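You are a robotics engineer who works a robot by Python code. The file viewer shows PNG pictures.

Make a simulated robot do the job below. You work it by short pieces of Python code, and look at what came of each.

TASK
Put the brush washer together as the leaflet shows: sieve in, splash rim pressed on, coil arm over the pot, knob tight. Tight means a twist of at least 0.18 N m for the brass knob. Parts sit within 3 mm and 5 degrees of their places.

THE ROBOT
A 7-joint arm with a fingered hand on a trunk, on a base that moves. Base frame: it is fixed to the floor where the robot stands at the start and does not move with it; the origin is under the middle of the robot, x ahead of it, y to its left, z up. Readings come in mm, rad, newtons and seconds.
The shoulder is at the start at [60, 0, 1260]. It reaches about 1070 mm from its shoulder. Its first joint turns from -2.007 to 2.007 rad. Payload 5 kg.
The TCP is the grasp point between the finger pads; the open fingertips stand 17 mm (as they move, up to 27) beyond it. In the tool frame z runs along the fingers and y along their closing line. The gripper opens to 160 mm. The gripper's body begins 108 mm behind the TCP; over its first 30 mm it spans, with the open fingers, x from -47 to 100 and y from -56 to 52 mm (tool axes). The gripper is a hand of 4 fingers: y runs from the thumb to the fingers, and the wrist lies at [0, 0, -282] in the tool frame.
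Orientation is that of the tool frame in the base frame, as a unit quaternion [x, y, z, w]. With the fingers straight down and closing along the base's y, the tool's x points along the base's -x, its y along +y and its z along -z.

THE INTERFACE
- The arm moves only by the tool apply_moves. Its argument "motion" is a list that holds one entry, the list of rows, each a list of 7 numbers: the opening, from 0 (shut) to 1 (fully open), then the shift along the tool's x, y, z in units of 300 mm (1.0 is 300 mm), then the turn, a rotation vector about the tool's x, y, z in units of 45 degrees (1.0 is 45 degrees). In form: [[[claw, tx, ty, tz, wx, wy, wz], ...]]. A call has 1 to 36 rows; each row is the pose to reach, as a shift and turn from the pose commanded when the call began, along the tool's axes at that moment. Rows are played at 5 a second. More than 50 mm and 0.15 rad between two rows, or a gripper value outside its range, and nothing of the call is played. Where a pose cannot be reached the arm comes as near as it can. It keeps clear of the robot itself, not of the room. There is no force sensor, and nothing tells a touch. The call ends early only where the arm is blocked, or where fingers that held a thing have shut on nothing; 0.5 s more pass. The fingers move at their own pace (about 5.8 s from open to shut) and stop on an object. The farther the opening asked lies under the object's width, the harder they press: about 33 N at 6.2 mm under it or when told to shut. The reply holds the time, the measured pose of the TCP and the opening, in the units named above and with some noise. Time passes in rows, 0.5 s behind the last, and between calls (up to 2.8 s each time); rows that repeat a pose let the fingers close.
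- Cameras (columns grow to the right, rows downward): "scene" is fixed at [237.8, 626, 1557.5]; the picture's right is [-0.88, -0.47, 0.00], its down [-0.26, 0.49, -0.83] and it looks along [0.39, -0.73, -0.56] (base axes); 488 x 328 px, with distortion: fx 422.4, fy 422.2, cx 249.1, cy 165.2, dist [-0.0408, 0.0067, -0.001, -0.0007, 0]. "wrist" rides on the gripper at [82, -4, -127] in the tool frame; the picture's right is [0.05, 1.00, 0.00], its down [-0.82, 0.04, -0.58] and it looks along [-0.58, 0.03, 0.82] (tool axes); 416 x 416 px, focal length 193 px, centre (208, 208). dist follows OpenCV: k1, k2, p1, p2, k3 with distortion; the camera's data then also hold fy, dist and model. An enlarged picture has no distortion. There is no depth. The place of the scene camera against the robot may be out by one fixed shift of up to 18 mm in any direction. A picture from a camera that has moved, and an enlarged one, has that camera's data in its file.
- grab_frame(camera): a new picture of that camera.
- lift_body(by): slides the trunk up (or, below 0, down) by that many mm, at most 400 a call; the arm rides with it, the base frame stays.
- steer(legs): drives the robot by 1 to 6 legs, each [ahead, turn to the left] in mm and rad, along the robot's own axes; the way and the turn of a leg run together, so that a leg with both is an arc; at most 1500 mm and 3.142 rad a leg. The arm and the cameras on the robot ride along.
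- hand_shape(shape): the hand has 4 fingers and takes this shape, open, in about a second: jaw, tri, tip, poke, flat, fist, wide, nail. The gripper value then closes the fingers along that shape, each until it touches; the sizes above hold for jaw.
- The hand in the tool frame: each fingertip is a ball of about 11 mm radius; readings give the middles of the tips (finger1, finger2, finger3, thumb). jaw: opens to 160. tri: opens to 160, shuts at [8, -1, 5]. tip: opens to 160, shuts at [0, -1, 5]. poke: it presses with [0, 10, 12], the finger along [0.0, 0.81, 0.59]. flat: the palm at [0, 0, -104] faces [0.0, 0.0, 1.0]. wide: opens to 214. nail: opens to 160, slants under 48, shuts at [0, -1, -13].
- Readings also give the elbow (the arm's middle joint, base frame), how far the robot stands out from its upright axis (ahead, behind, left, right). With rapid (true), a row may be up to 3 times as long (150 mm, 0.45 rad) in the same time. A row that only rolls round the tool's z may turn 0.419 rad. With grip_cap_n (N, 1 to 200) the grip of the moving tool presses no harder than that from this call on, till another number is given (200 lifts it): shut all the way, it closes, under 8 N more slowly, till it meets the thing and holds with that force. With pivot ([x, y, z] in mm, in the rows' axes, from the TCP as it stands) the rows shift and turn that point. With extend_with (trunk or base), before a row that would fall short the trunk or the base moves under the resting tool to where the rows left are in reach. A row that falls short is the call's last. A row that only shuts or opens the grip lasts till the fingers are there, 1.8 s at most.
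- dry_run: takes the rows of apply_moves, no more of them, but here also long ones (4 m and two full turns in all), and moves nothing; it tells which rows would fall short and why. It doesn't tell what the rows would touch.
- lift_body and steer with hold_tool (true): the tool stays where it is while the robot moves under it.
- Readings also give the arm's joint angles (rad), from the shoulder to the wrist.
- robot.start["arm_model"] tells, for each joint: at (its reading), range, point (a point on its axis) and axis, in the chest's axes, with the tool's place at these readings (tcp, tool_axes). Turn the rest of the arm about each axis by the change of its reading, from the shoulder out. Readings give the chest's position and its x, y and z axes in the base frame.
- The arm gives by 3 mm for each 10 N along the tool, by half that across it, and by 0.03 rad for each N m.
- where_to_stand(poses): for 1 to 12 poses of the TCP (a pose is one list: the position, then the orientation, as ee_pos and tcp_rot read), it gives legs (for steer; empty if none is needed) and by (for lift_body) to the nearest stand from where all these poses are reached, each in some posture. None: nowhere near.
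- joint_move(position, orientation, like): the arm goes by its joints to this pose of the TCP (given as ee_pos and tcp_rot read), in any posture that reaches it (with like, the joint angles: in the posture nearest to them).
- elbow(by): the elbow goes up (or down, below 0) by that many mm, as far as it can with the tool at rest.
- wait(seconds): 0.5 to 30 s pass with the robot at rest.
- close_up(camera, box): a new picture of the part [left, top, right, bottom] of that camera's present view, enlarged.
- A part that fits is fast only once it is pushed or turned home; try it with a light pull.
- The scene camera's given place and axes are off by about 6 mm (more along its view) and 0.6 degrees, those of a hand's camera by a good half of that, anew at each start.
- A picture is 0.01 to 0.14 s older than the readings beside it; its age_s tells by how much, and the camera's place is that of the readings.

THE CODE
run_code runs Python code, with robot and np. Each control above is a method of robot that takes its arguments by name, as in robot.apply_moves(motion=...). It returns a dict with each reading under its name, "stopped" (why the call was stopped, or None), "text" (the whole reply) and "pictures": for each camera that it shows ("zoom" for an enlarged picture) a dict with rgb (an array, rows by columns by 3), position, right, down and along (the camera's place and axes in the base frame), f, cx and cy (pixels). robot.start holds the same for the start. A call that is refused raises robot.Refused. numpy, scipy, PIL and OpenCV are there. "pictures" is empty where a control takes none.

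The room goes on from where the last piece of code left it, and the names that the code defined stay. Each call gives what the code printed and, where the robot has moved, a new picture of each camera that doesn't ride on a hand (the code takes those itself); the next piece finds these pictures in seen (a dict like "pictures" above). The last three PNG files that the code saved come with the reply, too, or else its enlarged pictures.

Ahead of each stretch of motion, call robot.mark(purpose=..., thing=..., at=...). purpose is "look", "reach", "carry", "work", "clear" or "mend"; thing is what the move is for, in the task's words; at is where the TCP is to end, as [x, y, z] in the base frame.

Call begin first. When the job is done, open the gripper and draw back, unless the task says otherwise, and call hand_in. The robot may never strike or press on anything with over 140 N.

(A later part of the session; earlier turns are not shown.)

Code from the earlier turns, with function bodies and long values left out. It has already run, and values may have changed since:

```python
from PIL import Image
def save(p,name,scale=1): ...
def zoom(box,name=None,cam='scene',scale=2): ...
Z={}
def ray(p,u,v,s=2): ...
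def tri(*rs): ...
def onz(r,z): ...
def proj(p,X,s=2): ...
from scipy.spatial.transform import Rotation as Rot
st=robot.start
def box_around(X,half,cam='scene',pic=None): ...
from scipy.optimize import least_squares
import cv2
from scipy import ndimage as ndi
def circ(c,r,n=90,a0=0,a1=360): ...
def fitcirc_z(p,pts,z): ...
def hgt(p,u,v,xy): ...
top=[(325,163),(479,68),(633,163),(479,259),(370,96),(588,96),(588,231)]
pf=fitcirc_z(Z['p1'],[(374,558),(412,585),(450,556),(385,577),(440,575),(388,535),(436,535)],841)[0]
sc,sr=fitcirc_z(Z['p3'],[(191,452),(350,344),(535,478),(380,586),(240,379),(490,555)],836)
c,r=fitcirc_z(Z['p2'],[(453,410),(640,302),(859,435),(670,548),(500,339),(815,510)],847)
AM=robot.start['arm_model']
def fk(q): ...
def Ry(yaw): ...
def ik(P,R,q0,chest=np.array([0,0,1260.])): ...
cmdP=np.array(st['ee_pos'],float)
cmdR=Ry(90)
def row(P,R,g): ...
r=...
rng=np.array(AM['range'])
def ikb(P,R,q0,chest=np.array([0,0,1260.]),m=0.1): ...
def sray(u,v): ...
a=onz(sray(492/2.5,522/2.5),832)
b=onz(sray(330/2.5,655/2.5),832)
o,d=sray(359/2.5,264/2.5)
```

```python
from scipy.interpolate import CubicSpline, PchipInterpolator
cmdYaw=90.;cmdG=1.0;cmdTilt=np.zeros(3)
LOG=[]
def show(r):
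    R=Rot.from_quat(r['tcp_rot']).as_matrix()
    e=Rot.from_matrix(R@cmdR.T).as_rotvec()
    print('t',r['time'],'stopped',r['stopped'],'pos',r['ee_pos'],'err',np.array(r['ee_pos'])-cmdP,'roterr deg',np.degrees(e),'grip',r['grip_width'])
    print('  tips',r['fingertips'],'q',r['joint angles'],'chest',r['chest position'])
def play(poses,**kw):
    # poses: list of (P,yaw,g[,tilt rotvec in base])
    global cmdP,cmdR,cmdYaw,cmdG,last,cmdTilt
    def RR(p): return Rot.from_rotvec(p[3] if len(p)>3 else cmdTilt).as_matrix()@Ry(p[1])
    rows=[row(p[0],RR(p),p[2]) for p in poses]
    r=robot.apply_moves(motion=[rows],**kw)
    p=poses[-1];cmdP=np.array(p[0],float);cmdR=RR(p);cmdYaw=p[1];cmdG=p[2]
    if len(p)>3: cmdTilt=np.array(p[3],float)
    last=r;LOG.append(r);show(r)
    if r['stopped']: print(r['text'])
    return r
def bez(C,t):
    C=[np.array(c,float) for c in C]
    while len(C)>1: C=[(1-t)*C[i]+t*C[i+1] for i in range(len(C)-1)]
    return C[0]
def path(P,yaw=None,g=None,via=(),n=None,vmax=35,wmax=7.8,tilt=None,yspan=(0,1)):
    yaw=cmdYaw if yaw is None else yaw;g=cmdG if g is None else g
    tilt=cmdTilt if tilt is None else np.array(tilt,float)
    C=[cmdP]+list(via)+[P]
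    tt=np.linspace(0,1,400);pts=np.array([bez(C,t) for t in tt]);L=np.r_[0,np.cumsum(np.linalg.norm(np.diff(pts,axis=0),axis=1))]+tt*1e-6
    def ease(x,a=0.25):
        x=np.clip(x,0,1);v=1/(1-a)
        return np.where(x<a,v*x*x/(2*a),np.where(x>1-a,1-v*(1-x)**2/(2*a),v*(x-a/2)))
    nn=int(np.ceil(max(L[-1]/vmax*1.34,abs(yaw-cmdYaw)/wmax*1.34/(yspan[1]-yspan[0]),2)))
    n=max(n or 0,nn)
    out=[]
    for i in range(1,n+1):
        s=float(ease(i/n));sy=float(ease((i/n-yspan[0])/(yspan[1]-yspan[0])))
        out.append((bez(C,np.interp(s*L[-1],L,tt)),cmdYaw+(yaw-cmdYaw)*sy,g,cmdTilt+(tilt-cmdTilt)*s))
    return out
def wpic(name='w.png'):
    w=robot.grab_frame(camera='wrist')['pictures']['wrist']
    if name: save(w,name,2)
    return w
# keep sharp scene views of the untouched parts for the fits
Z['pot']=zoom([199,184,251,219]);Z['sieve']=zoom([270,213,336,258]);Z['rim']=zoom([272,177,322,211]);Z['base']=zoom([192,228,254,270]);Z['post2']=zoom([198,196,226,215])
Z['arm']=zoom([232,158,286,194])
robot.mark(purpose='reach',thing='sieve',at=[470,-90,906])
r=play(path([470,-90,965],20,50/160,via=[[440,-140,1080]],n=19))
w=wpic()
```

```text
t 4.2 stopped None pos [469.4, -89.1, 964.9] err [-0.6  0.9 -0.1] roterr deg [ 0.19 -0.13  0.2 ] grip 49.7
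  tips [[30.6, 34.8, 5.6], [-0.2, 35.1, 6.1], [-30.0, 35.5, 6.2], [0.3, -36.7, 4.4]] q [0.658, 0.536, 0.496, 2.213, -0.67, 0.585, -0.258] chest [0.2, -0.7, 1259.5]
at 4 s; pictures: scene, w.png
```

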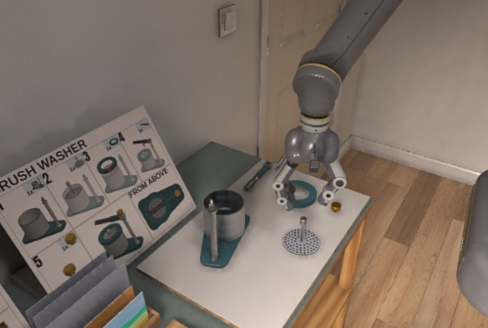

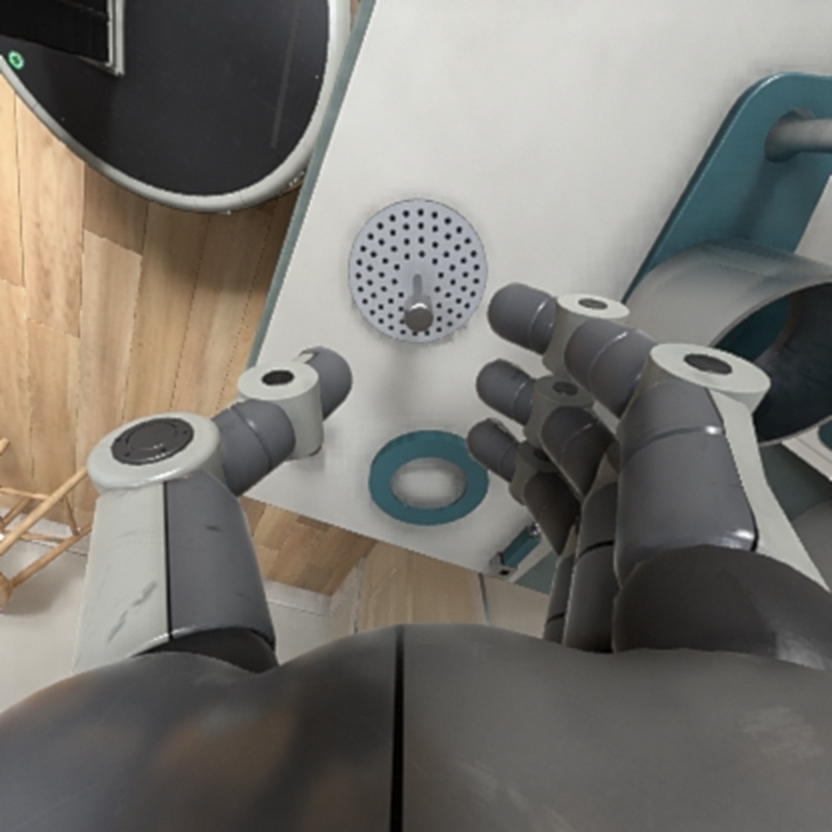

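```python
Z['v1_sieve']=zoom([169,95,249,175],'a.png','wrist')
Z['v1_rim']=zoom([178,200,278,300],'b.png','wrist')
Z['v1_pot']=zoom([236,30,416,230],None,'wrist')
Z['v1_tips']=zoom([140,120,290,270],None,'wrist')
Z['v1_foot']=zoom([346,30,416,100],None,'wrist')
Z['h1']=zoom([268,165,352,221],'c.png')
R1=last
print({a:b for a,b in w.items() if a!='rgb'})
print({a:b for a,b in Z['v1_pot'].items() if a!='rgb'})
```

```text
{'position': array([ 439.7,  -13.9, 1091.8]), 'right': array([0.92, 0.39, 0.  ]), 'down': array([ 0.32, -0.75,  0.58]), 'along': array([ 0.23, -0.53, -0.82]), 'f': 192.6, 'cx': 208.0, 'cy': 208.0, 'age_s': 0.017}
{'position': array([ 439.7,  -13.9, 1091.8]), 'right': array([0.92, 0.39, 0.  ]), 'down': array([ 0.32, -0.75,  0.58]), 'along': array([ 0.23, -0.53, -0.82]), 'f': 400.5, 'cx': -16.6, 'cy': 370.2, 'age_s': 0.017}
at 4 s; pictures: a.png, b.png, c.png
```

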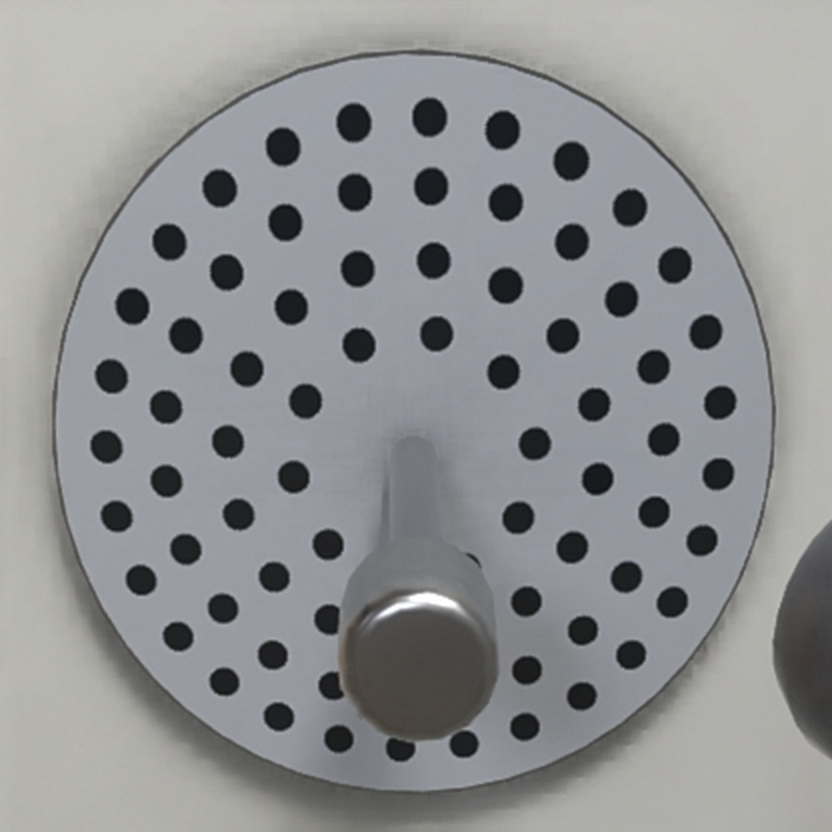

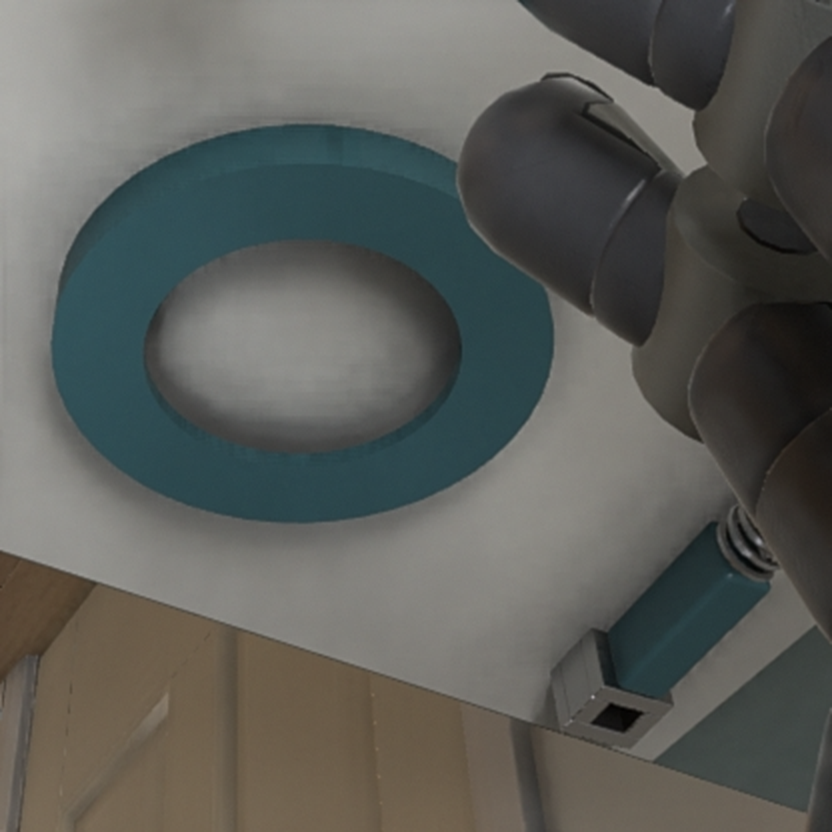

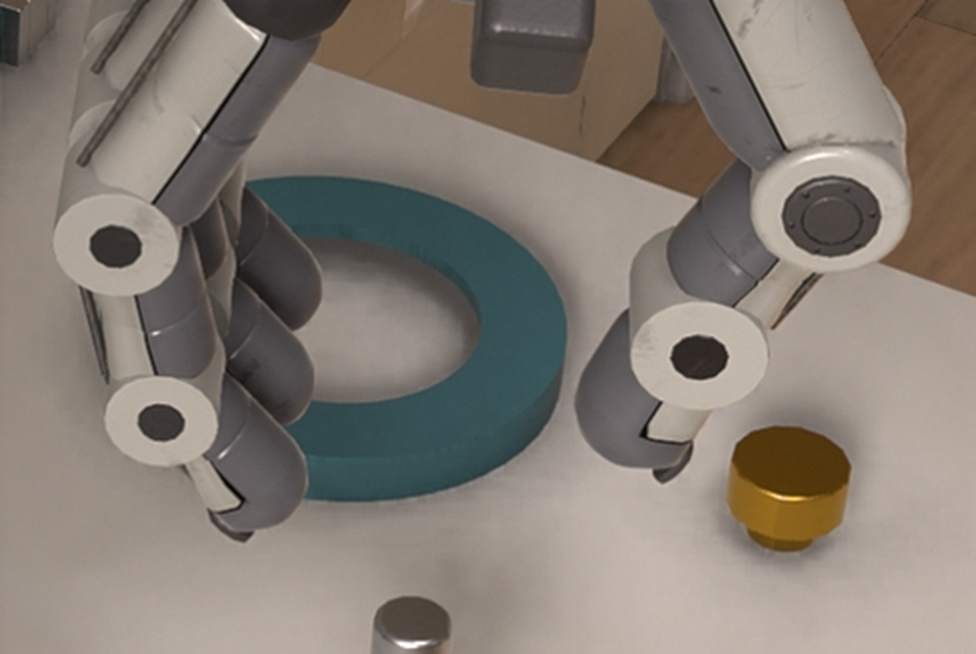

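```python
for rr,p in ((st,Z['w1']),(R1,Z['v1_sieve'])):
    R=Rot.from_quat(rr['tcp_rot']).as_matrix()
    print(R.T@(p['position']-rr['ee_pos']),[np.round(R.T@p[k],4).tolist() for k in ('right','down','along')])
from PIL import ImageDraw
def edges(p,curve,w=6,s=2,sign=0,minmag=3,sig=0.7):
    # curve: Nx2 px (scale s), returns refined edge points
    img=ndi.gaussian_filter(np.asarray(p['rgb'],float),(sig,sig,0))
    T=np.gradient(curve,axis=0);T/=np.linalg.norm(T,axis=1)[:,None];N=np.c_[T[:,1],-T[:,0]]
    ts=np.arange(-w,w+.01,0.25);out=[]
    H,W=img.shape[:2]
    for c,n in zip(curve,N):
        q=(c+ts[:,None]*n)/s-0.5
        if q.min()<1 or q[:,0].max()>W-2 or q[:,1].max()>H-2: continue
        v=np.stack([ndi.map_coordinates(img[...,k],[q[:,1],q[:,0]],order=1) for k in range(3)],1)
        d=ndi.gaussian_filter1d(v,4,axis=0,order=1,mode='nearest')*4*s
        m=np.linalg.norm(d,axis=1) if sign==0 else sign*d.sum(1)/1.7
        i=m.argmax()
        if 1<i<len(ts)-2 and m[i]>minmag: out.append(c+ts[i]*n)
    return np.array(out)
def overlay(p,name,curves=(),pts=(),s=2,gain=1):
    im=Image.fromarray(np.clip(np.asarray(p['rgb'],float)*gain,0,255).astype(np.uint8));im=im.resize((im.width*s,im.height*s),Image.LANCZOS);d=ImageDraw.Draw(im)
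    for c in curves: d.line([tuple(x-0.5) for x in np.asarray(c)],fill=(0,255,0),width=1)
    for P in pts:
        for x in np.atleast_2d(P):
            if len(x)==2: d.ellipse([x[0]-1.5,x[1]-1.5,x[0]+.5,x[1]+.5],fill=(255,0,0))
    im.save(name);return im
def ell(pts,n=80):
    (x,y),(a,b),t=cv2.fitEllipse(np.array(pts,np.float32));t=np.radians(t);u=np.linspace(0,2*np.pi,n,endpoint=False)
    return np.c_[x+a/2*np.cos(u)*np.cos(t)-b/2*np.sin(u)*np.sin(t),y+a/2*np.cos(u)*np.sin(t)+b/2*np.sin(u)*np.cos(t)]
def ell_edges(p,pts,w=6,**k):
    e=edges(p,ell(pts),w,**k)
    for th in (3,1.5,1.0):
        E=ell(e,2000);d=np.array([np.linalg.norm(E-x,axis=1).min() for x in e]);e=e[d<th]
    return e
def arc(c,r,a0,a1,n=20):
    a=np.radians(np.linspace(a0,a1,n));return np.c_[c[0]+r*np.cos(a),c[1]+r*np.sin(a)]
def mont(ims,name):
    W=sum(i.width for i in ims);H=max(i.height for i in ims);m=Image.new('RGB',(W,H));x=0
    for i in ims: m.paste(i,(x,0));x+=i.width
    m.save(name)
E={}
E['rim','rimo']=ell_edges(Z['rim'],proj(Z['rim'],circ([553.3,-255.2,847],55.3)),8,minmag=1.5)
E['rim','rimi']=ell_edges(Z['rim'],proj(Z['rim'],circ([553.3,-255.2,847],35)),8,minmag=1.5)
E['w2','rimo']=ell_edges(Z['w2'],[(348,280),(400,175),(590,98),(720,140),(770,235),(700,355),(530,419),(400,385)],minmag=1.5)
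E['w2','rimi']=ell_edges(Z['w2'],[(424,280),(470,200),(580,163),(660,187),(691,245),(640,332),(540,366),(460,340)],minmag=1.5)
E['v1_rim','rimo']=ell_edges(Z['v1_rim'],[(52,345),(120,222),(305,163),(530,272),(553,342),(480,470),(300,522),(120,465)],minmag=1.5)
E['v1_rim','rimi']=ell_edges(Z['v1_rim'],[(144,350),(190,273),(305,239),(420,275),(462,350),(420,428),(300,465),(190,432)],minmag=1.5)
mont([overlay(Z[k],'t.png',pts=[E[k,'rimo'],E[k,'rimi']],gain=1.5) for k in ('rim','w2','v1_rim')],'a.png')
def tipsW(rr):
    R=Rot.from_quat(rr['tcp_rot']).as_matrix();return [np.array(rr['ee_pos'])+R@np.array(t) for t in rr['fingertips']]
def sph(p,X,r=11,n=60):
    d=X-p['position'];L=np.linalg.norm(d);d=d/L;a=np.cross(p['down'],d);a/=np.linalg.norm(a);b=np.cross(d,a)
    u=np.linspace(0,2*np.pi,n+1);rr=r*np.sqrt(1-(r/L)**2)
    return proj(p,X-d*r*r/L+rr*(np.cos(u)[:,None]*a+np.sin(u)[:,None]*b))
overlay(Z['v1_tips'],'b.png',[sph(Z['v1_tips'],X) for X in tipsW(R1)])
overlay(Z['h1'],'c.png',[sph(Z['h1'],X) for X in tipsW(R1)])
```

```text
[  81.5   -4.6 -128.2] [[0.0531, 0.9986, 0.002], [-0.8154, 0.0445, -0.5773], [-0.5765, 0.029, 0.8166]]
[  81.12   -1.49 -126.72] [[0.0502, 0.9987, 0.0015], [-0.8151, 0.0418, -0.5778], [-0.5771, 0.0278, 0.8162]]
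at 4 s; pictures: t.png, b.png, c.png
```

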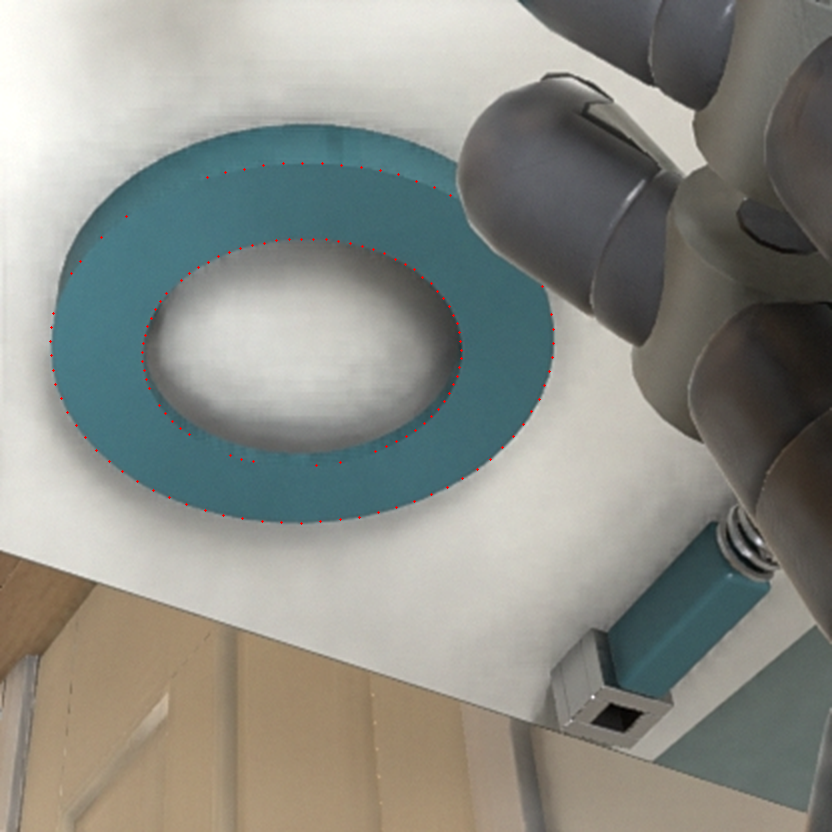

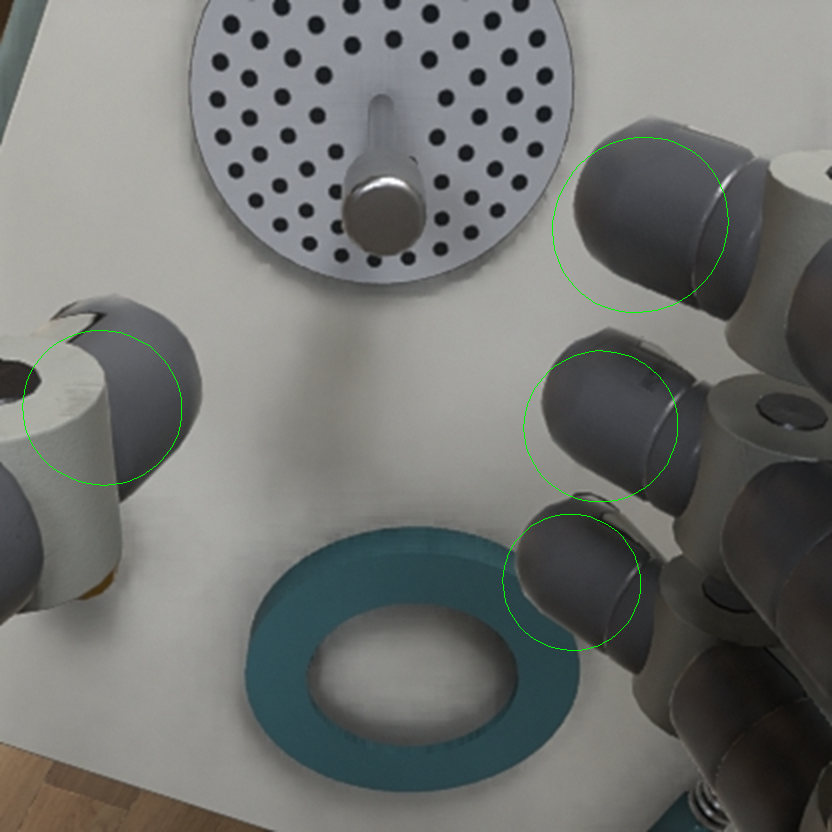

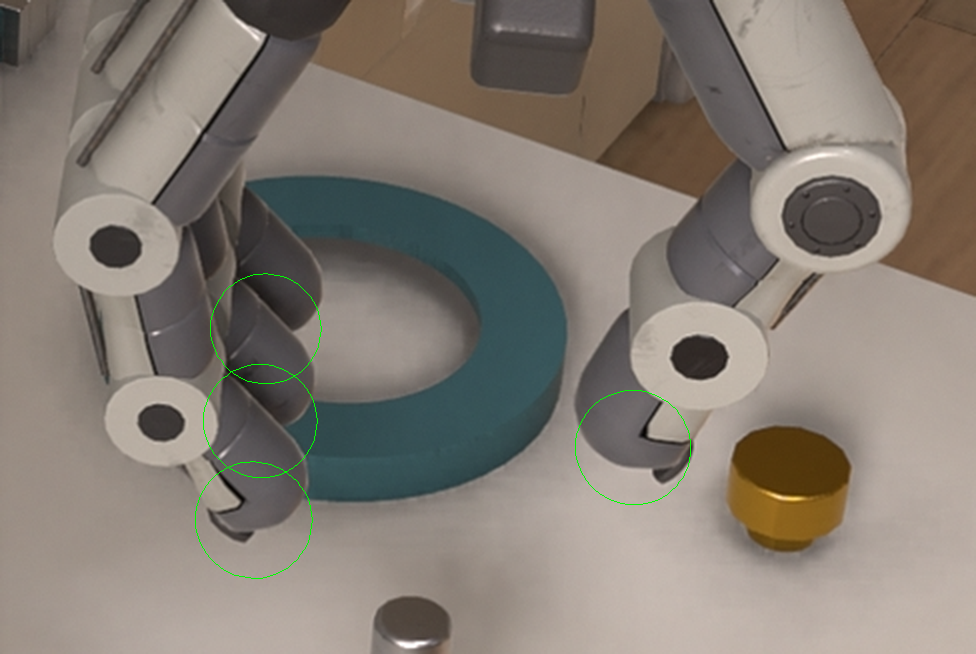

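```python
for i in range(4):
    g=robot.grab_frame(camera='wrist');p=g['pictures']['wrist']
    print(g['text'],[k for k in g],p['position'],p['right'].tolist(),p['along'].tolist())
print(R1['text'])
print({k:(v['position'],v['right'].tolist()) for k,v in R1['pictures'].items()})
```

```text
taken ['stopped', 'text', 'taken', 'pictures'] [ 439.7  -13.9 1091.8] [0.9199, 0.392, 0.0019] [0.2273, -0.5293, -0.8174]
taken ['stopped', 'text', 'taken', 'pictures'] [ 439.7  -13.9 1091.8] [0.9199, 0.392, 0.0019] [0.2273, -0.5293, -0.8174]
taken ['stopped', 'text', 'taken', 'pictures'] [ 439.7  -13.9 1091.8] [0.9199, 0.392, 0.0019] [0.2273, -0.5293, -0.8174]
taken ['stopped', 'text', 'taken', 'pictures'] [ 439.7  -13.9 1091.8] [0.9199, 0.392, 0.0019] [0.2273, -0.5293, -0.8174]
time: 4.2
ee_pos: [469.4, -89.1, 964.9]
tcp_rot: [0.572, 0.82, 0.002, 0.0]
grip_width: 49.7
shape: jaw
fingertips: [[30.6, 34.8, 5.6], [-0.2, 35.1, 6.1], [-30.0, 35.5, 6.2], [0.3, -36.7, 4.4]]
joint angles: [0.658, 0.536, 0.496, 2.213, -0.67, 0.585, -0.258]
elbow: [252.9, -122.6, 1574.1]
joints allow a turn about the tool's z of: [5.411, -3.142]
trunk travel left (down, up): [-869.0, 121.0]
robot x, y, heading: [2.1, 0.9, 0.002]
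stands out: [560.0, 302.0, 345.0, 345.0]
chest position: [0.2, -0.7, 1259.5]
chest axes: [[1.0, 0.0, -0.0002], [0.0, 1.0, 0.0], [0.0002, 0.0, 1.0]]
{}
at 4 s; pictures: none, as the robot has not moved
```

```python
def blobs(p,thr,amin,amax,s=2):
    g=np.asarray(p['rgb'],float).mean(2);lab,n=ndi.label(g<thr);out=[]
    for i in range(1,n+1):
        m=lab==i;a=m.sum()
        if amin<=a<=amax:
            y,x=np.nonzero(m);out.append(((x.mean()+.5)*s,(y.mean()+.5)*s,a))
    return np.array(out)
bw=blobs(Z['v1_sieve'],80,140,300);bs=blobs(Z['sieve'],85,20,90)
print(len(bw),len(bs),np.median(bs[:,2]))
Pw=np.array([onz(ray(Z['v1_sieve'],u,v),836)[:2] for u,v,a in bw]);Ps=np.array([onz(ray(Z['sieve'],u,v),836)[:2] for u,v,a in bs])
cw,rw=fitcirc_z(Z['v1_sieve'],[(55,420),(420,52),(773,420),(415,792)],836);print(cw,rw,sc,sr)
Pw2=(Pw-cw[:2])*sr/rw+sc[:2]
M=[(i,np.linalg.norm(Ps-x,axis=1).argmin(),np.linalg.norm(Ps-x,axis=1).min()) for i,x in enumerate(Pw2)]
print(np.round([m[2] for m in M],1))
Z['v1_c1']=zoom([50,160,160,250],None,'wrist');Z['v1_c2']=zoom([275,125,385,215],None,'wrist')
def up(p,gain=1,s=2):
    im=Image.fromarray(np.clip(np.asarray(p['rgb'],float)*gain,0,255).astype(np.uint8));return im.resize((im.width*s,im.height*s),Image.LANCZOS)
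up(Z['v1_c1']).save('a.png');up(Z['v1_c2']).save('b.png');up(Z['v1_pot']).save('c.png')
```

```text
68 72 77.0
[468.98 -78.65 836.  ] 44.627816110616855 [472.79 -92.23 836.  ] 45.48760781670689
[0.6 0.5 0.6 0.6 0.7 0.6 0.5 0.5 0.6 0.6 0.5 0.6 0.6 0.5 0.7 0.5 0.5 0.5 0.7 0.6 0.4 0.7 0.6 0.5 0.5 0.5 0.6 0.4 0.5 0.5 0.5 0.7 0.6 0.5 0.6 0.4 0.4 0.6 0.7
 0.4 0.6 0.6 0.5 0.5 0.6 0.4 0.6 0.4 0.4 0.5 0.4 0.5 0.6 0.3 0.5 0.5 0.5 0.4 0.5 0.5 0.4 0.3 0.5 0.4 0.4 0.3 0.3 0.3]
at 4 s; pictures: a.png, b.png, c.png
```

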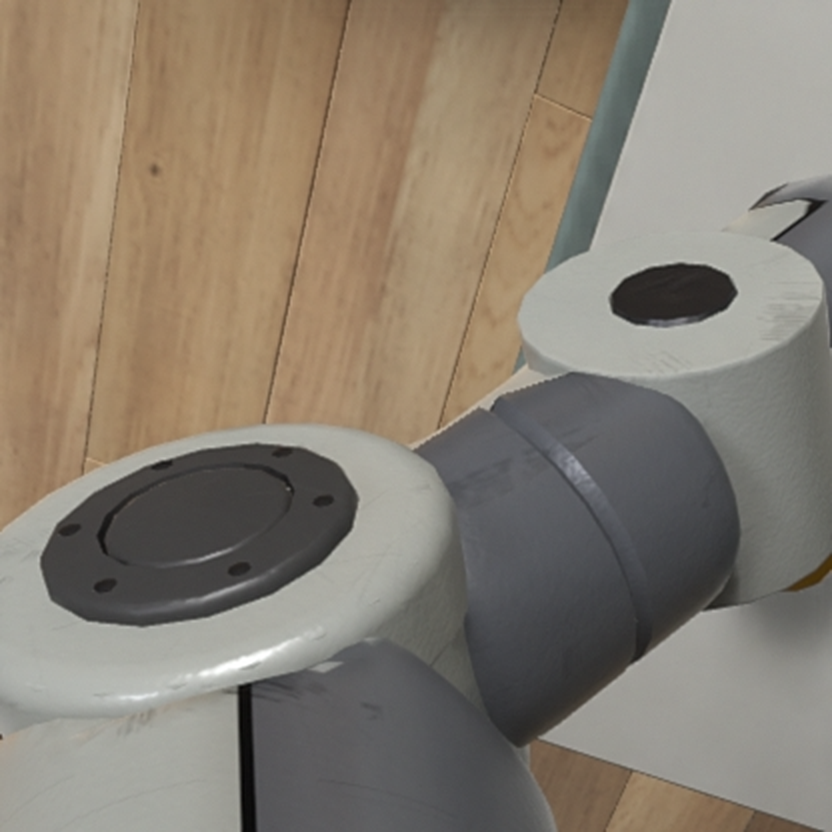

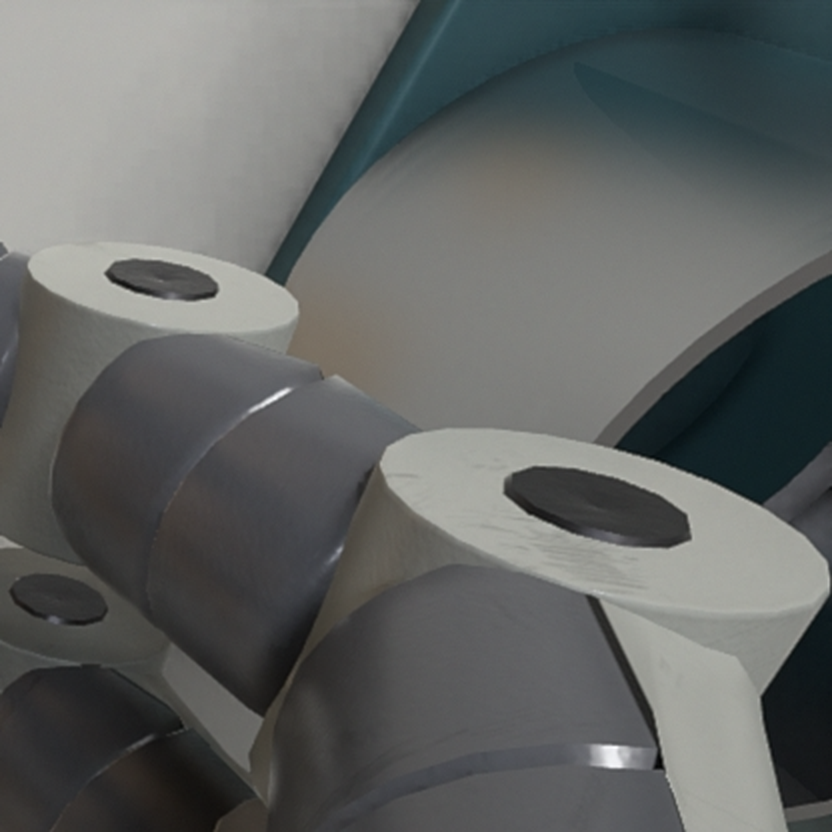

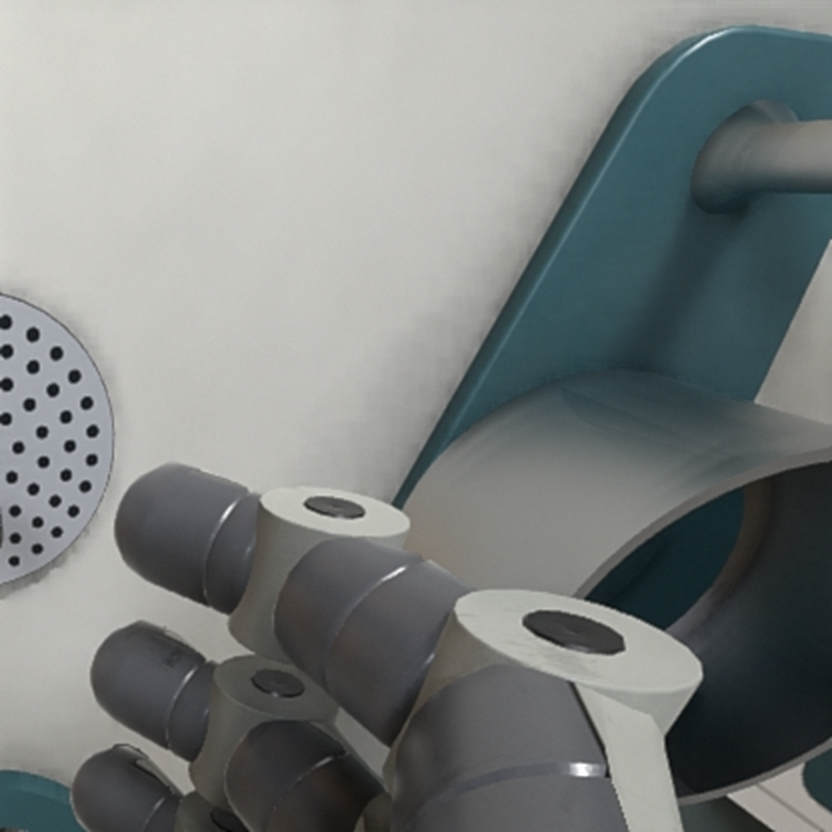

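```python
from scipy.interpolate import splprep,splev
def poly_edges(p,pts,n=20,w=5,**k):
    pts=np.array(pts,float);tck,_=splprep(pts.T,s=0,k=min(3,len(pts)-1));c=np.array(splev(np.linspace(0,1,n),tck)).T
    return edges(p,c,w,**k)
U,_,Vt=np.linalg.svd(np.array([[0.052,0.9986,0.001],[-0.8153,0.043,-0.5775],[-0.5768,0.029,0.8164]]).T);RM=U@Vt;PM=np.array([82,-4,-127.])
def camR(p):
    U,_,Vt=np.linalg.svd(np.stack([p['right'],p['down'],p['along']],1));return U@Vt
VIEW={}   # id -> (tool pos, tool R from camera data, reading)
def addview(i,p,rr):
    R=camR(p)@RM.T;VIEW[i]=(p['position']-R@PM,R,rr,tuple(p['position']));PAR['v%s'%i]=np.zeros(6)
PAR={'S':np.zeros(6),'M':np.zeros(6),'tipr':np.array([11.])}
addview(0,Z['w1'],st);addview(1,Z['v1_sieve'],R1)
RS0=camR(Z['p1']);PS0=Z['p1']['position']
def rv(x): return cv2.Rodrigues(np.radians(np.asarray(x,float)))[0]
def vid(p):
    for i,v in VIEW.items():
        if v[3]==tuple(p['position']): return i
    assert np.allclose(p['position'],PS0);return 'S'
def tool(i,Q=None):
    Q=Q or PAR;d=Q['v%s'%i];return VIEW[i][0]+d[:3],rv(d[3:])@VIEW[i][1]
def cor(p,Q=None):
    Q=Q or PAR;i=vid(p)
    if i=='S': P=PS0+Q['S'][:3];R=rv(Q['S'][3:])@RS0
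    else:
        t,Rt=tool(i,Q);P=t+Rt@(PM+Q['M'][:3]);R=Rt@rv(Q['M'][3:])@RM
    q=dict(p);q.update(position=P,right=R[:,0],down=R[:,1],along=R[:,2]);return q
def rays(p,uv,s=2):
    uv=np.atleast_2d(uv);d=p['along']+np.outer((uv[:,0]/s-p['cx'])/p['f'],p['right'])+np.outer((uv[:,1]/s-p['cy'])/p['f'],p['down']);return d/np.linalg.norm(d,axis=1)[:,None]
def circres(p,uv,c,r,n=np.array([0,0,1.])):
    # distance (mm, across the rays) of edge rays from a circle
    d=rays(p,uv);o=p['position'];X=o+d*(((c-o)@n)/(d@n))[:,None];v=X-c;L=np.linalg.norm(v,axis=1);u=v/L[:,None]
    m=np.cross(np.cross(n,u),d);m/=np.linalg.norm(m,axis=1)[:,None]
    return (L-r)*np.abs((m*u).sum(1))
def ptres(p,uv,X):
    X=np.atleast_2d(X);dep=(X-p['position'])@p['along'];return ((proj(p,X)-uv)*(dep/2/p['f'])[:,None]).ravel()
OBS={}
def addpt(name,obs,sig=0.2):
    if name not in PAR: PAR[name]=tri(*[ray(cor(Z[k]),*uv) for k,uv in obs.items()])[0]
    for k,uv in obs.items(): OBS[name,k]=(lambda Q,C,k=k,uv=np.array(uv,float):ptres(C(k),uv,Q[name]),sig)
def addcirc(name,k,fn,sig=0.15):
    e=E[k,name];OBS[name,k]=(lambda Q,C:circres(C(k),e,*fn(Q)),sig*np.sqrt(max(len(e),8)/8))
def addtip(k,i,j,e,sig=0.6):
    def f(Q,C):
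        t,R=tool(i,Q);X=t+R@np.array(VIEW[i][2]['fingertips'][j]);p=C(k);return np.linalg.norm(np.cross(X-p['position'],rays(p,e)),axis=1)-Q['tipr'][0]
    OBS['tip%d'%j,k]=(f,sig*np.sqrt(len(e)/2))
def solve(verbose=True):
    keys=list(PAR);sz=np.cumsum([0]+[len(PAR[k]) for k in keys])
    def un(x): return {k:x[sz[i]:sz[i+1]] for i,k in enumerate(keys)}
    def parts(Q):
        cache={}
        def C(k):
            if k not in cache: cache[k]=cor(Z[k],Q)
            return cache[k]
        return {k:f(Q,C) for k,(f,s) in OBS.items()}
    RD={i:Rot.from_quat(v[2]['tcp_rot']).as_matrix() for i,v in VIEW.items()}
    def res(x):
        Q=un(x);o=[v/OBS[k][1] for k,v in parts(Q).items()]
        o+=[Q['S']/np.array([12,12,12,.6,.6,.6]),Q['M']/np.array([3.5,3.5,3.5,.35,.35,.35]),(Q['tipr']-11)/.5]
        for i,v in VIEW.items():
            t,R=tool(i,Q);o+=[Q['v%s'%i]/np.array([.5,.5,.5,.1,.1,.1]),(t-v[2]['ee_pos'])/.8,np.degrees(cv2.Rodrigues(R@RD[i].T)[0].ravel())/.2]
        return np.concatenate(o)
    s=least_squares(res,np.concatenate([PAR[k] for k in keys]),loss='soft_l1',f_scale=2,max_nfev=25)
    PAR.update(un(s.x));sd=un(np.sqrt(np.diag(np.linalg.pinv(s.jac.T@s.jac))))
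    if verbose:
        for k in keys:
            if not k.startswith('_'): print(k,PAR[k],'+-',sd[k])
        print({'/'.join(k):round(float(np.sqrt((v**2).mean())),2) for k,v in parts(PAR).items() if np.sqrt((v**2).mean())>0.15})
PAR['rim']=np.array([550,-245,845,55,35.])
for k in ('rim','w2','v1_rim'):
    addcirc('rimo',k,lambda Q:(Q['rim'][:3],Q['rim'][3]));addcirc('rimi',k,lambda Q:(Q['rim'][:3],Q['rim'][4]))
# sieve holes: both cameras meet on one level plane
PAR['sieve']=np.array([470,-80,833,45,905.])
uw=bw[[m[0] for m in M],:2];us=bs[[m[1] for m in M],:2]
def plane(p,uv,z):
    d=rays(p,uv);return p['position']+d*((z-p['position'][2])/d[:,2])[:,None]
OBS['holes','sieve']=(lambda Q,C:(plane(C('v1_sieve'),uw,Q['sieve'][2])-plane(C('sieve'),us,Q['sieve'][2]))[:,:2].ravel(),0.3)
E['v1_sieve','sv']=ell_edges(Z['v1_sieve'],[(55,420),(160,165),(420,52),(670,160),(773,420),(670,680),(415,792),(160,685)],4,minmag=1.5)
addcirc('sv','v1_sieve',lambda Q:(Q['sieve'][:3],Q['sieve'][3]))
OBS['htop','p3']=(lambda Q,C:ptres(C('p3'),np.array([382,258.]),Q['sieve'][[0,1,4]]),0.4)
OBS['htop','v1']=(lambda Q,C:ptres(C('v1_sieve'),np.array([419,668.]),Q['sieve'][[0,1,4]]),0.4)
addpt('knobtop',{'knob':(491,254),'w1':(619,516)},0.3)
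addpt('hole',{'blk':(583.5,175),'w2':(188,601),'v1_rim':(617,717.5)},0.3)
addpt('bc1',{'blk':(403,45),'w2':(55,633),'v1_rim':(654,761)},0.5)
addpt('bc2',{'p3':(978,58),'w1':(141,134)},0.7)
addpt('_c1',{'h1':(699,357.5),'v1_c1':(674,293)})
addpt('_c2',{'h1':(832,216),'v1_c1':(198,515)})
addpt('_c3',{'h1':(161,422),'v1_c2':(162,278)})
addpt('_c4',{'h1':(116,246),'v1_c2':(597,504)})
for j,pts in enumerate([[(600,146),(580,175),(574,205),(583,238),(605,262)],[(565,355),(547,378),(542,402),(549,430),(570,453)],[(535,520),(521,541),(517,562),(523,586),(540,606)],[(165,313),(192,345),(202,385),(193,420),(172,452)]]):
    E['v1_tips',j]=poly_edges(Z['v1_tips'],pts,12);addtip('v1_tips',1,j,E['v1_tips',j])
for j,pts in enumerate([[(297,446),(307,468),(306,492),(294,514),(272,526)],[(303,347),(313,367),(313,392),(303,413),(290,422)],[(312,255),(322,277),(321,302),(310,320),(298,328)],[(580,380),(577,405),(584,435),(600,455),(625,466)]]):
    E['h1',j]=poly_edges(Z['h1'],pts,12);addtip('h1',1,j,E['h1',j])
# pot top
E['pot','poti']=ell_edges(Z['pot'],proj(Z['pot'],circ([660,-44.3,920.5],48)),6,minmag=3)
E['v1_pot','poti']=np.r_[poly_edges(Z['v1_pot'],[(590,594),(640,548),(700,508),(760,480),(825,463)],20),poly_edges(Z['v1_pot'],[(682,797),(730,788),(780,772),(826,751)],12)]
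PAR['pot']=np.array([660,-35,918,48.])
for k in ('pot','v1_pot'): addcirc('poti',k,lambda Q:(Q['pot'][:3],Q['pot'][3]))
solve()
t,R=tool(1)
overlay(Z['v1_tips'],'b.png',[sph(cor(Z['v1_tips']),t+R@np.array(X)) for X in R1['fingertips']],[E['v1_tips',j] for j in range(4)])
overlay(Z['h1'],'c.png',[sph(cor(Z['h1']),t+R@np.array(X)) for X in R1['fingertips']],[E['h1',j] for j in range(4)])
overlay(Z['pot'],'a.png',[proj(cor(Z['pot']),circ(PAR['pot'][:3],PAR['pot'][3]))],[E['pot','poti']],gain=1.5)
```

```text
S [-1.29  8.52 -3.66 -0.2   0.25  0.14] +- [2.39 2.85 2.63 0.07 0.06 0.15]
M [-1.59 -0.29 -5.37 -0.12  0.03  0.13] +- [0.91 0.39 1.13 0.09 0.09 0.13]
tipr [10.63] +- [0.21]
v0 [-0.16  0.42 -0.13  0.12 -0.    0.  ] +- [0.42 0.46 0.43 0.09 0.08 0.08]
v1 [-0.68 -0.17  0.97 -0.03  0.08 -0.04] +- [0.57 0.43 0.55 0.08 0.08 0.09]
rim [ 550.63 -247.05  846.21   55.22   35.06] +- [0.67 0.6  0.96 0.16 0.1 ]
sieve [469.25 -81.12 838.18  45.31 909.63] +- [0.69 0.8  0.94 0.15 1.06]
knobtop [ 434.79 -236.    852.41] +- [0.68 0.63 0.98]
hole [ 679.7  -332.19  850.78] +- [1.03 0.8  1.1 ]
bc1 [ 717.1  -368.81  833.55] +- [1.25 0.96 1.22]
bc2 [ 369.32 -339.13  833.06] +- [1.04 0.85 1.37]
pot [652.89 -29.59 924.83  47.09] +- [0.93 1.02 0.99 0.16]
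{'knobtop/knob': 0.26, 'hole/w2': 0.18, 'bc1/w2': 0.17, 'bc2/p3': 0.74, 'bc2/w1': 0.86, '_c1/h1': 0.37, '_c1/v1_c1': 0.36, '_c2/h1': 0.43, '_c2/v1_c1': 0.47, '_c3/h1': 0.16, '_c3/v1_c2': 0.21, '_c4/h1': 0.18, '_c4/v1_c2': 0.18, 'tip0/v1_tips': 0.72, 'tip1/v1_tips': 0.46, 'tip2/v1_tips': 0.32, 'tip3/v1_tips': 0.51, 'tip0/h1': 0.59, 'tip1/h1': 0.48, 'tip2/h1': 0.72, 'tip3/h1': 0.42, 'poti/v1_pot': 0.6}
at 4 s; pictures: b.png, c.png, a.png
```

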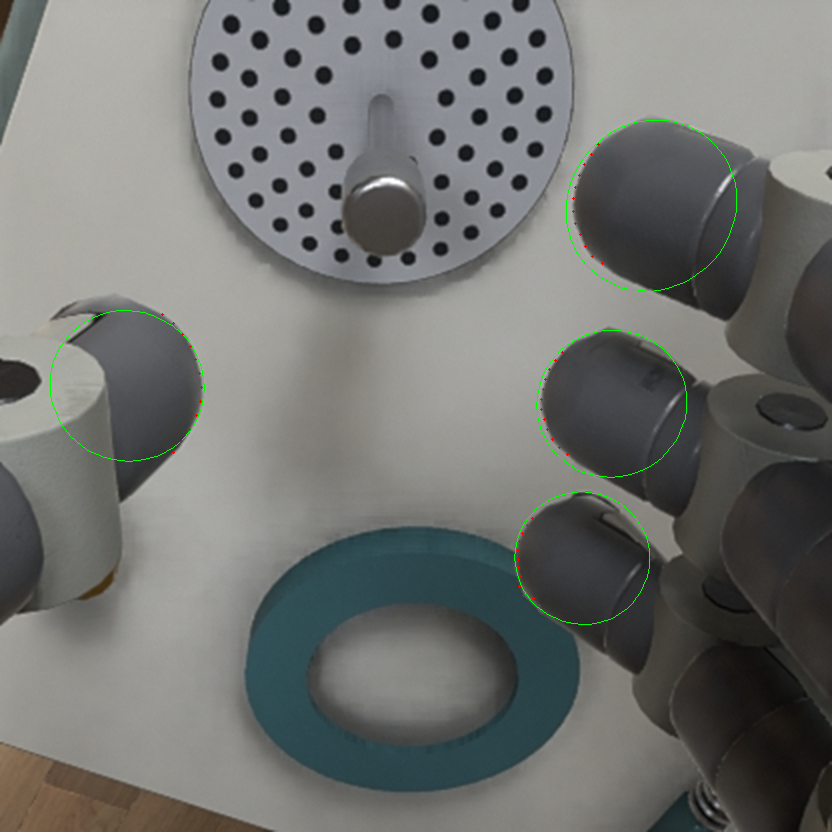

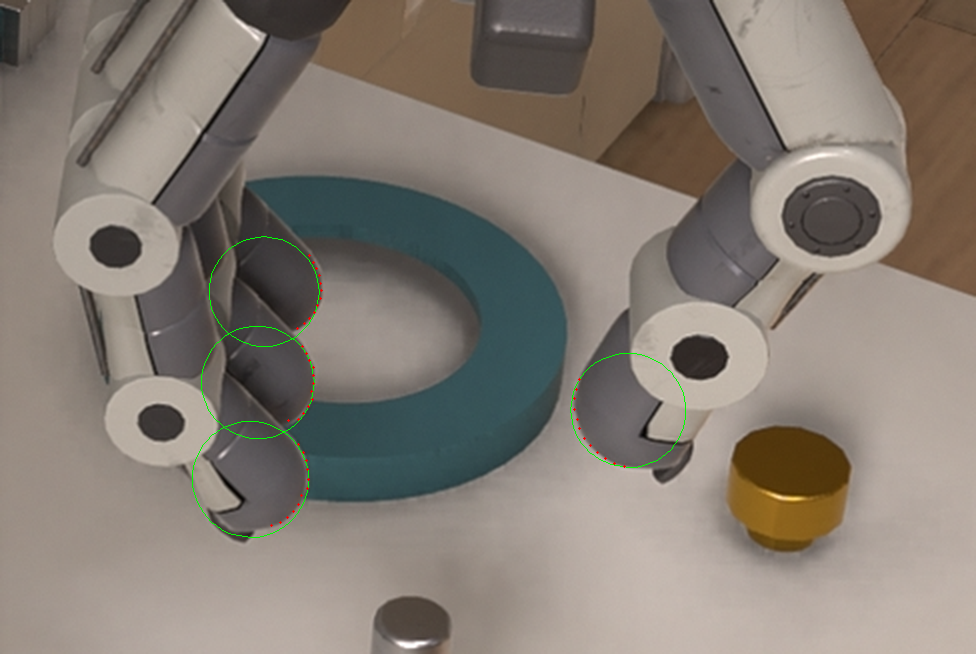

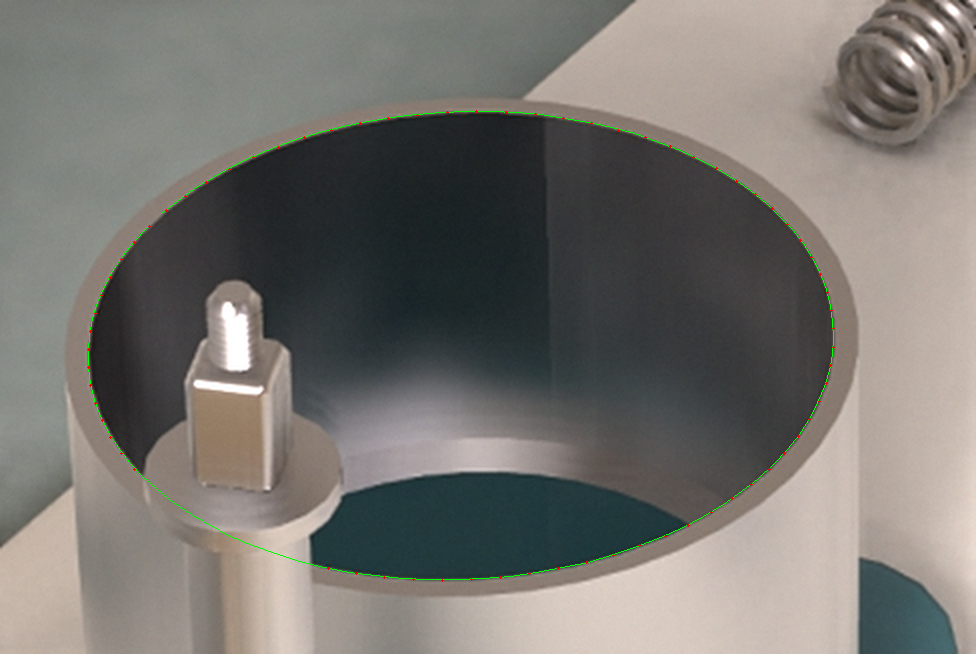

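```python
t,R=tool(1);off=t-cmdP;print(off,np.degrees(Rot.from_matrix(R@cmdR.T).as_rotvec()))
G=np.array([*PAR['sieve'][:2],902.5])-Ry(20)@np.array([0,-1,5])-off
print(G)
robot.mark(purpose='reach',thing='sieve',at=G.tolist())
r=play(path(G,20,30/160,via=[[G[0],G[1],945]],n=5)+[(G,20,0.0),(G,20,0.0)],grip_cap_n=15)
Z['g_s']=zoom([270,195,340,260],'a.png');w=wpic('b.png')
```

```text
[1.23 0.66 0.63] [ 0.13 -0.04  0.07]
[468.96 -81.43 906.87]
t 7.5 stopped None pos [468.7, -81.8, 907.5] err [-0.26 -0.37  0.63] roterr deg [ 0.12 -0.23  0.2 ] grip 5.4
  tips [[29.8, 3.7, 3.4], [-0.4, 18.3, 6.3], [-29.8, 2.7, 3.7], [0.3, -14.5, 2.9]] q [0.529, 0.658, 0.365, 2.206, -0.74, 0.433, -0.101] chest [-0.1, -0.7, 1259.5]
at 8 s; pictures: scene, a.png, b.png
```

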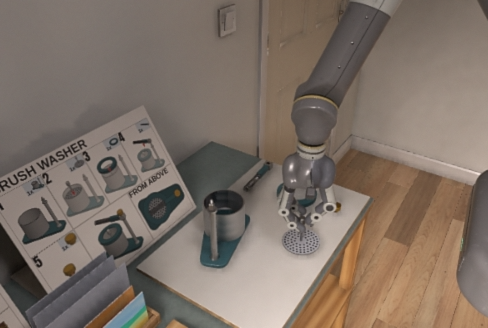

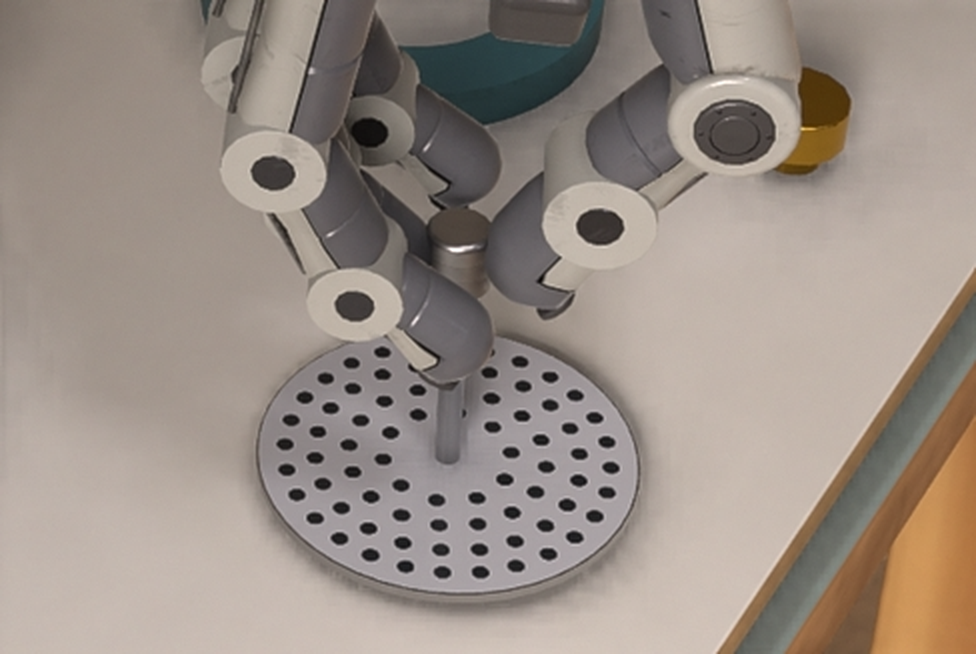

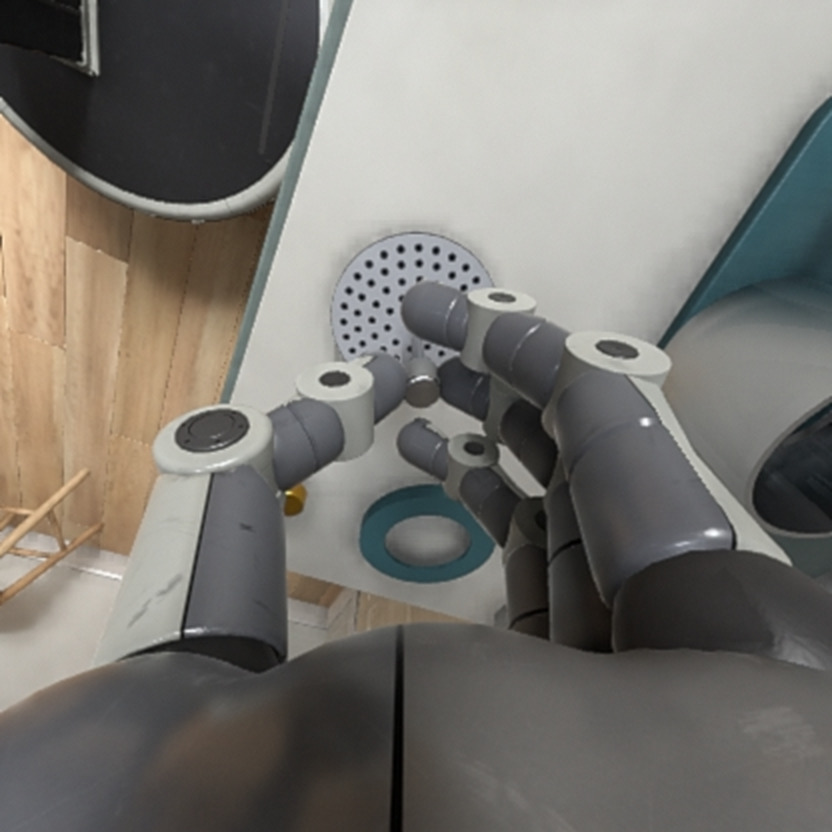

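```python
SH=plane(cor(Z['sieve']),bs[:,:2],PAR['sieve'][2])-PAR['sieve'][:3]
print(np.sort(np.linalg.norm(SH,axis=1)).round(1))
def holes(p,X0,thr=None):
    dep=(X0-p['position'])@p['along'];a=np.pi*(2.1*p['f']/dep)**2
    g=np.asarray(p['rgb'],float).mean(2);bg=ndi.maximum_filter(ndi.gaussian_filter(g,1),size=int(2.2*np.sqrt(a)))
    q=dict(p);q['rgb']=(g/bg*100)[...,None]
    return blobs(q,60,a*0.45,a*1.35)[:,:2]
def sievepose(pics,c0,R0):
    x=np.r_[c0,0,0,0]
    B=[holes(p,c0) for p in pics]
    for th in (4,3,1.5,0.7):
        prs=[]
        for p,b in zip(pics,B):
            uv=proj(p,x[:3]+SH@(rv(x[3:])@R0).T);sc_=((x[:3]-p['position'])@p['along'])/2/p['f']
            D=np.linalg.norm(b[:,None]-uv[None],axis=2)*sc_;j=D.argmin(1);ok=D.min(1)<th;prs.append((p,b[ok],SH[j[ok]]))
        s=least_squares(lambda x:np.concatenate([ptres(p,b,x[:3]+h@(rv(x[3:])@R0).T) for p,b,h in prs if len(b)]),x,loss='soft_l1',f_scale=0.2);x=s.x
    R=rv(x[3:])@R0
    print('n',[len(b) for p,b,h in prs],'rms',np.sqrt((s.fun**2).mean()).round(2),'centre',x[:3],'normal deg',np.degrees(R[:2,2]))
    return x[:3],R
Z['v2_sieve']=zoom([160,110,260,210],'a.png','wrist');Z['v2_rim']=zoom([170,225,260,315],None,'wrist');R2=last;addview(2,Z['v2_sieve'],R2)
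PAR['v2']=PAR['v1'].copy()
for pp in ([cor(Z['g_s'])],[cor(Z['v2_sieve'])],[cor(Z['g_s']),cor(Z['v2_sieve'])]):
    c,Rs=sievepose(pp,PAR['sieve'][:3],np.eye(3))
print(VIEW[2][0]-cmdP,np.degrees(Rot.from_matrix(VIEW[2][1]@cmdR.T).as_rotvec()))
overlay(Z['v2_rim'],'b.png',[proj(cor(Z['v2_rim']),circ(PAR['rim'][:3],PAR['rim'][3]))])
```

```text
[15.1 15.1 15.3 15.3 15.3 15.4 15.4 15.6 15.6 23.2 23.3 23.3 23.3 23.3 23.4 23.4 23.5 23.5 23.6 23.6 23.6 23.7 23.7 23.7 31.3 31.3 31.4 31.4 31.5 31.5 31.5
 31.5 31.5 31.6 31.6 31.6 31.7 31.7 31.8 31.8 31.8 31.8 31.8 31.8 31.9 38.5 38.5 38.6 38.6 38.6 38.6 38.6 38.7 38.7 38.7 38.7 38.8 38.8 38.8 38.8 38.8 38.9
 38.9 38.9 38.9 38.9 39.  39.  39.  39.  39.  39. ]
n [69] rms 0.05 centre [469.73 -80.25 840.3 ] normal deg [1.75 0.65]
n [37] rms 0.09 centre [468.21 -80.56 839.25] normal deg [1.72 0.93]
n [69, 0] rms 0.05 centre [469.73 -80.25 840.3 ] normal deg [1.75 0.65]
[ 0.09  0.56 -0.13] [ 0.17 -0.29  0.22]
at 8 s; pictures: a.png, b.png
```

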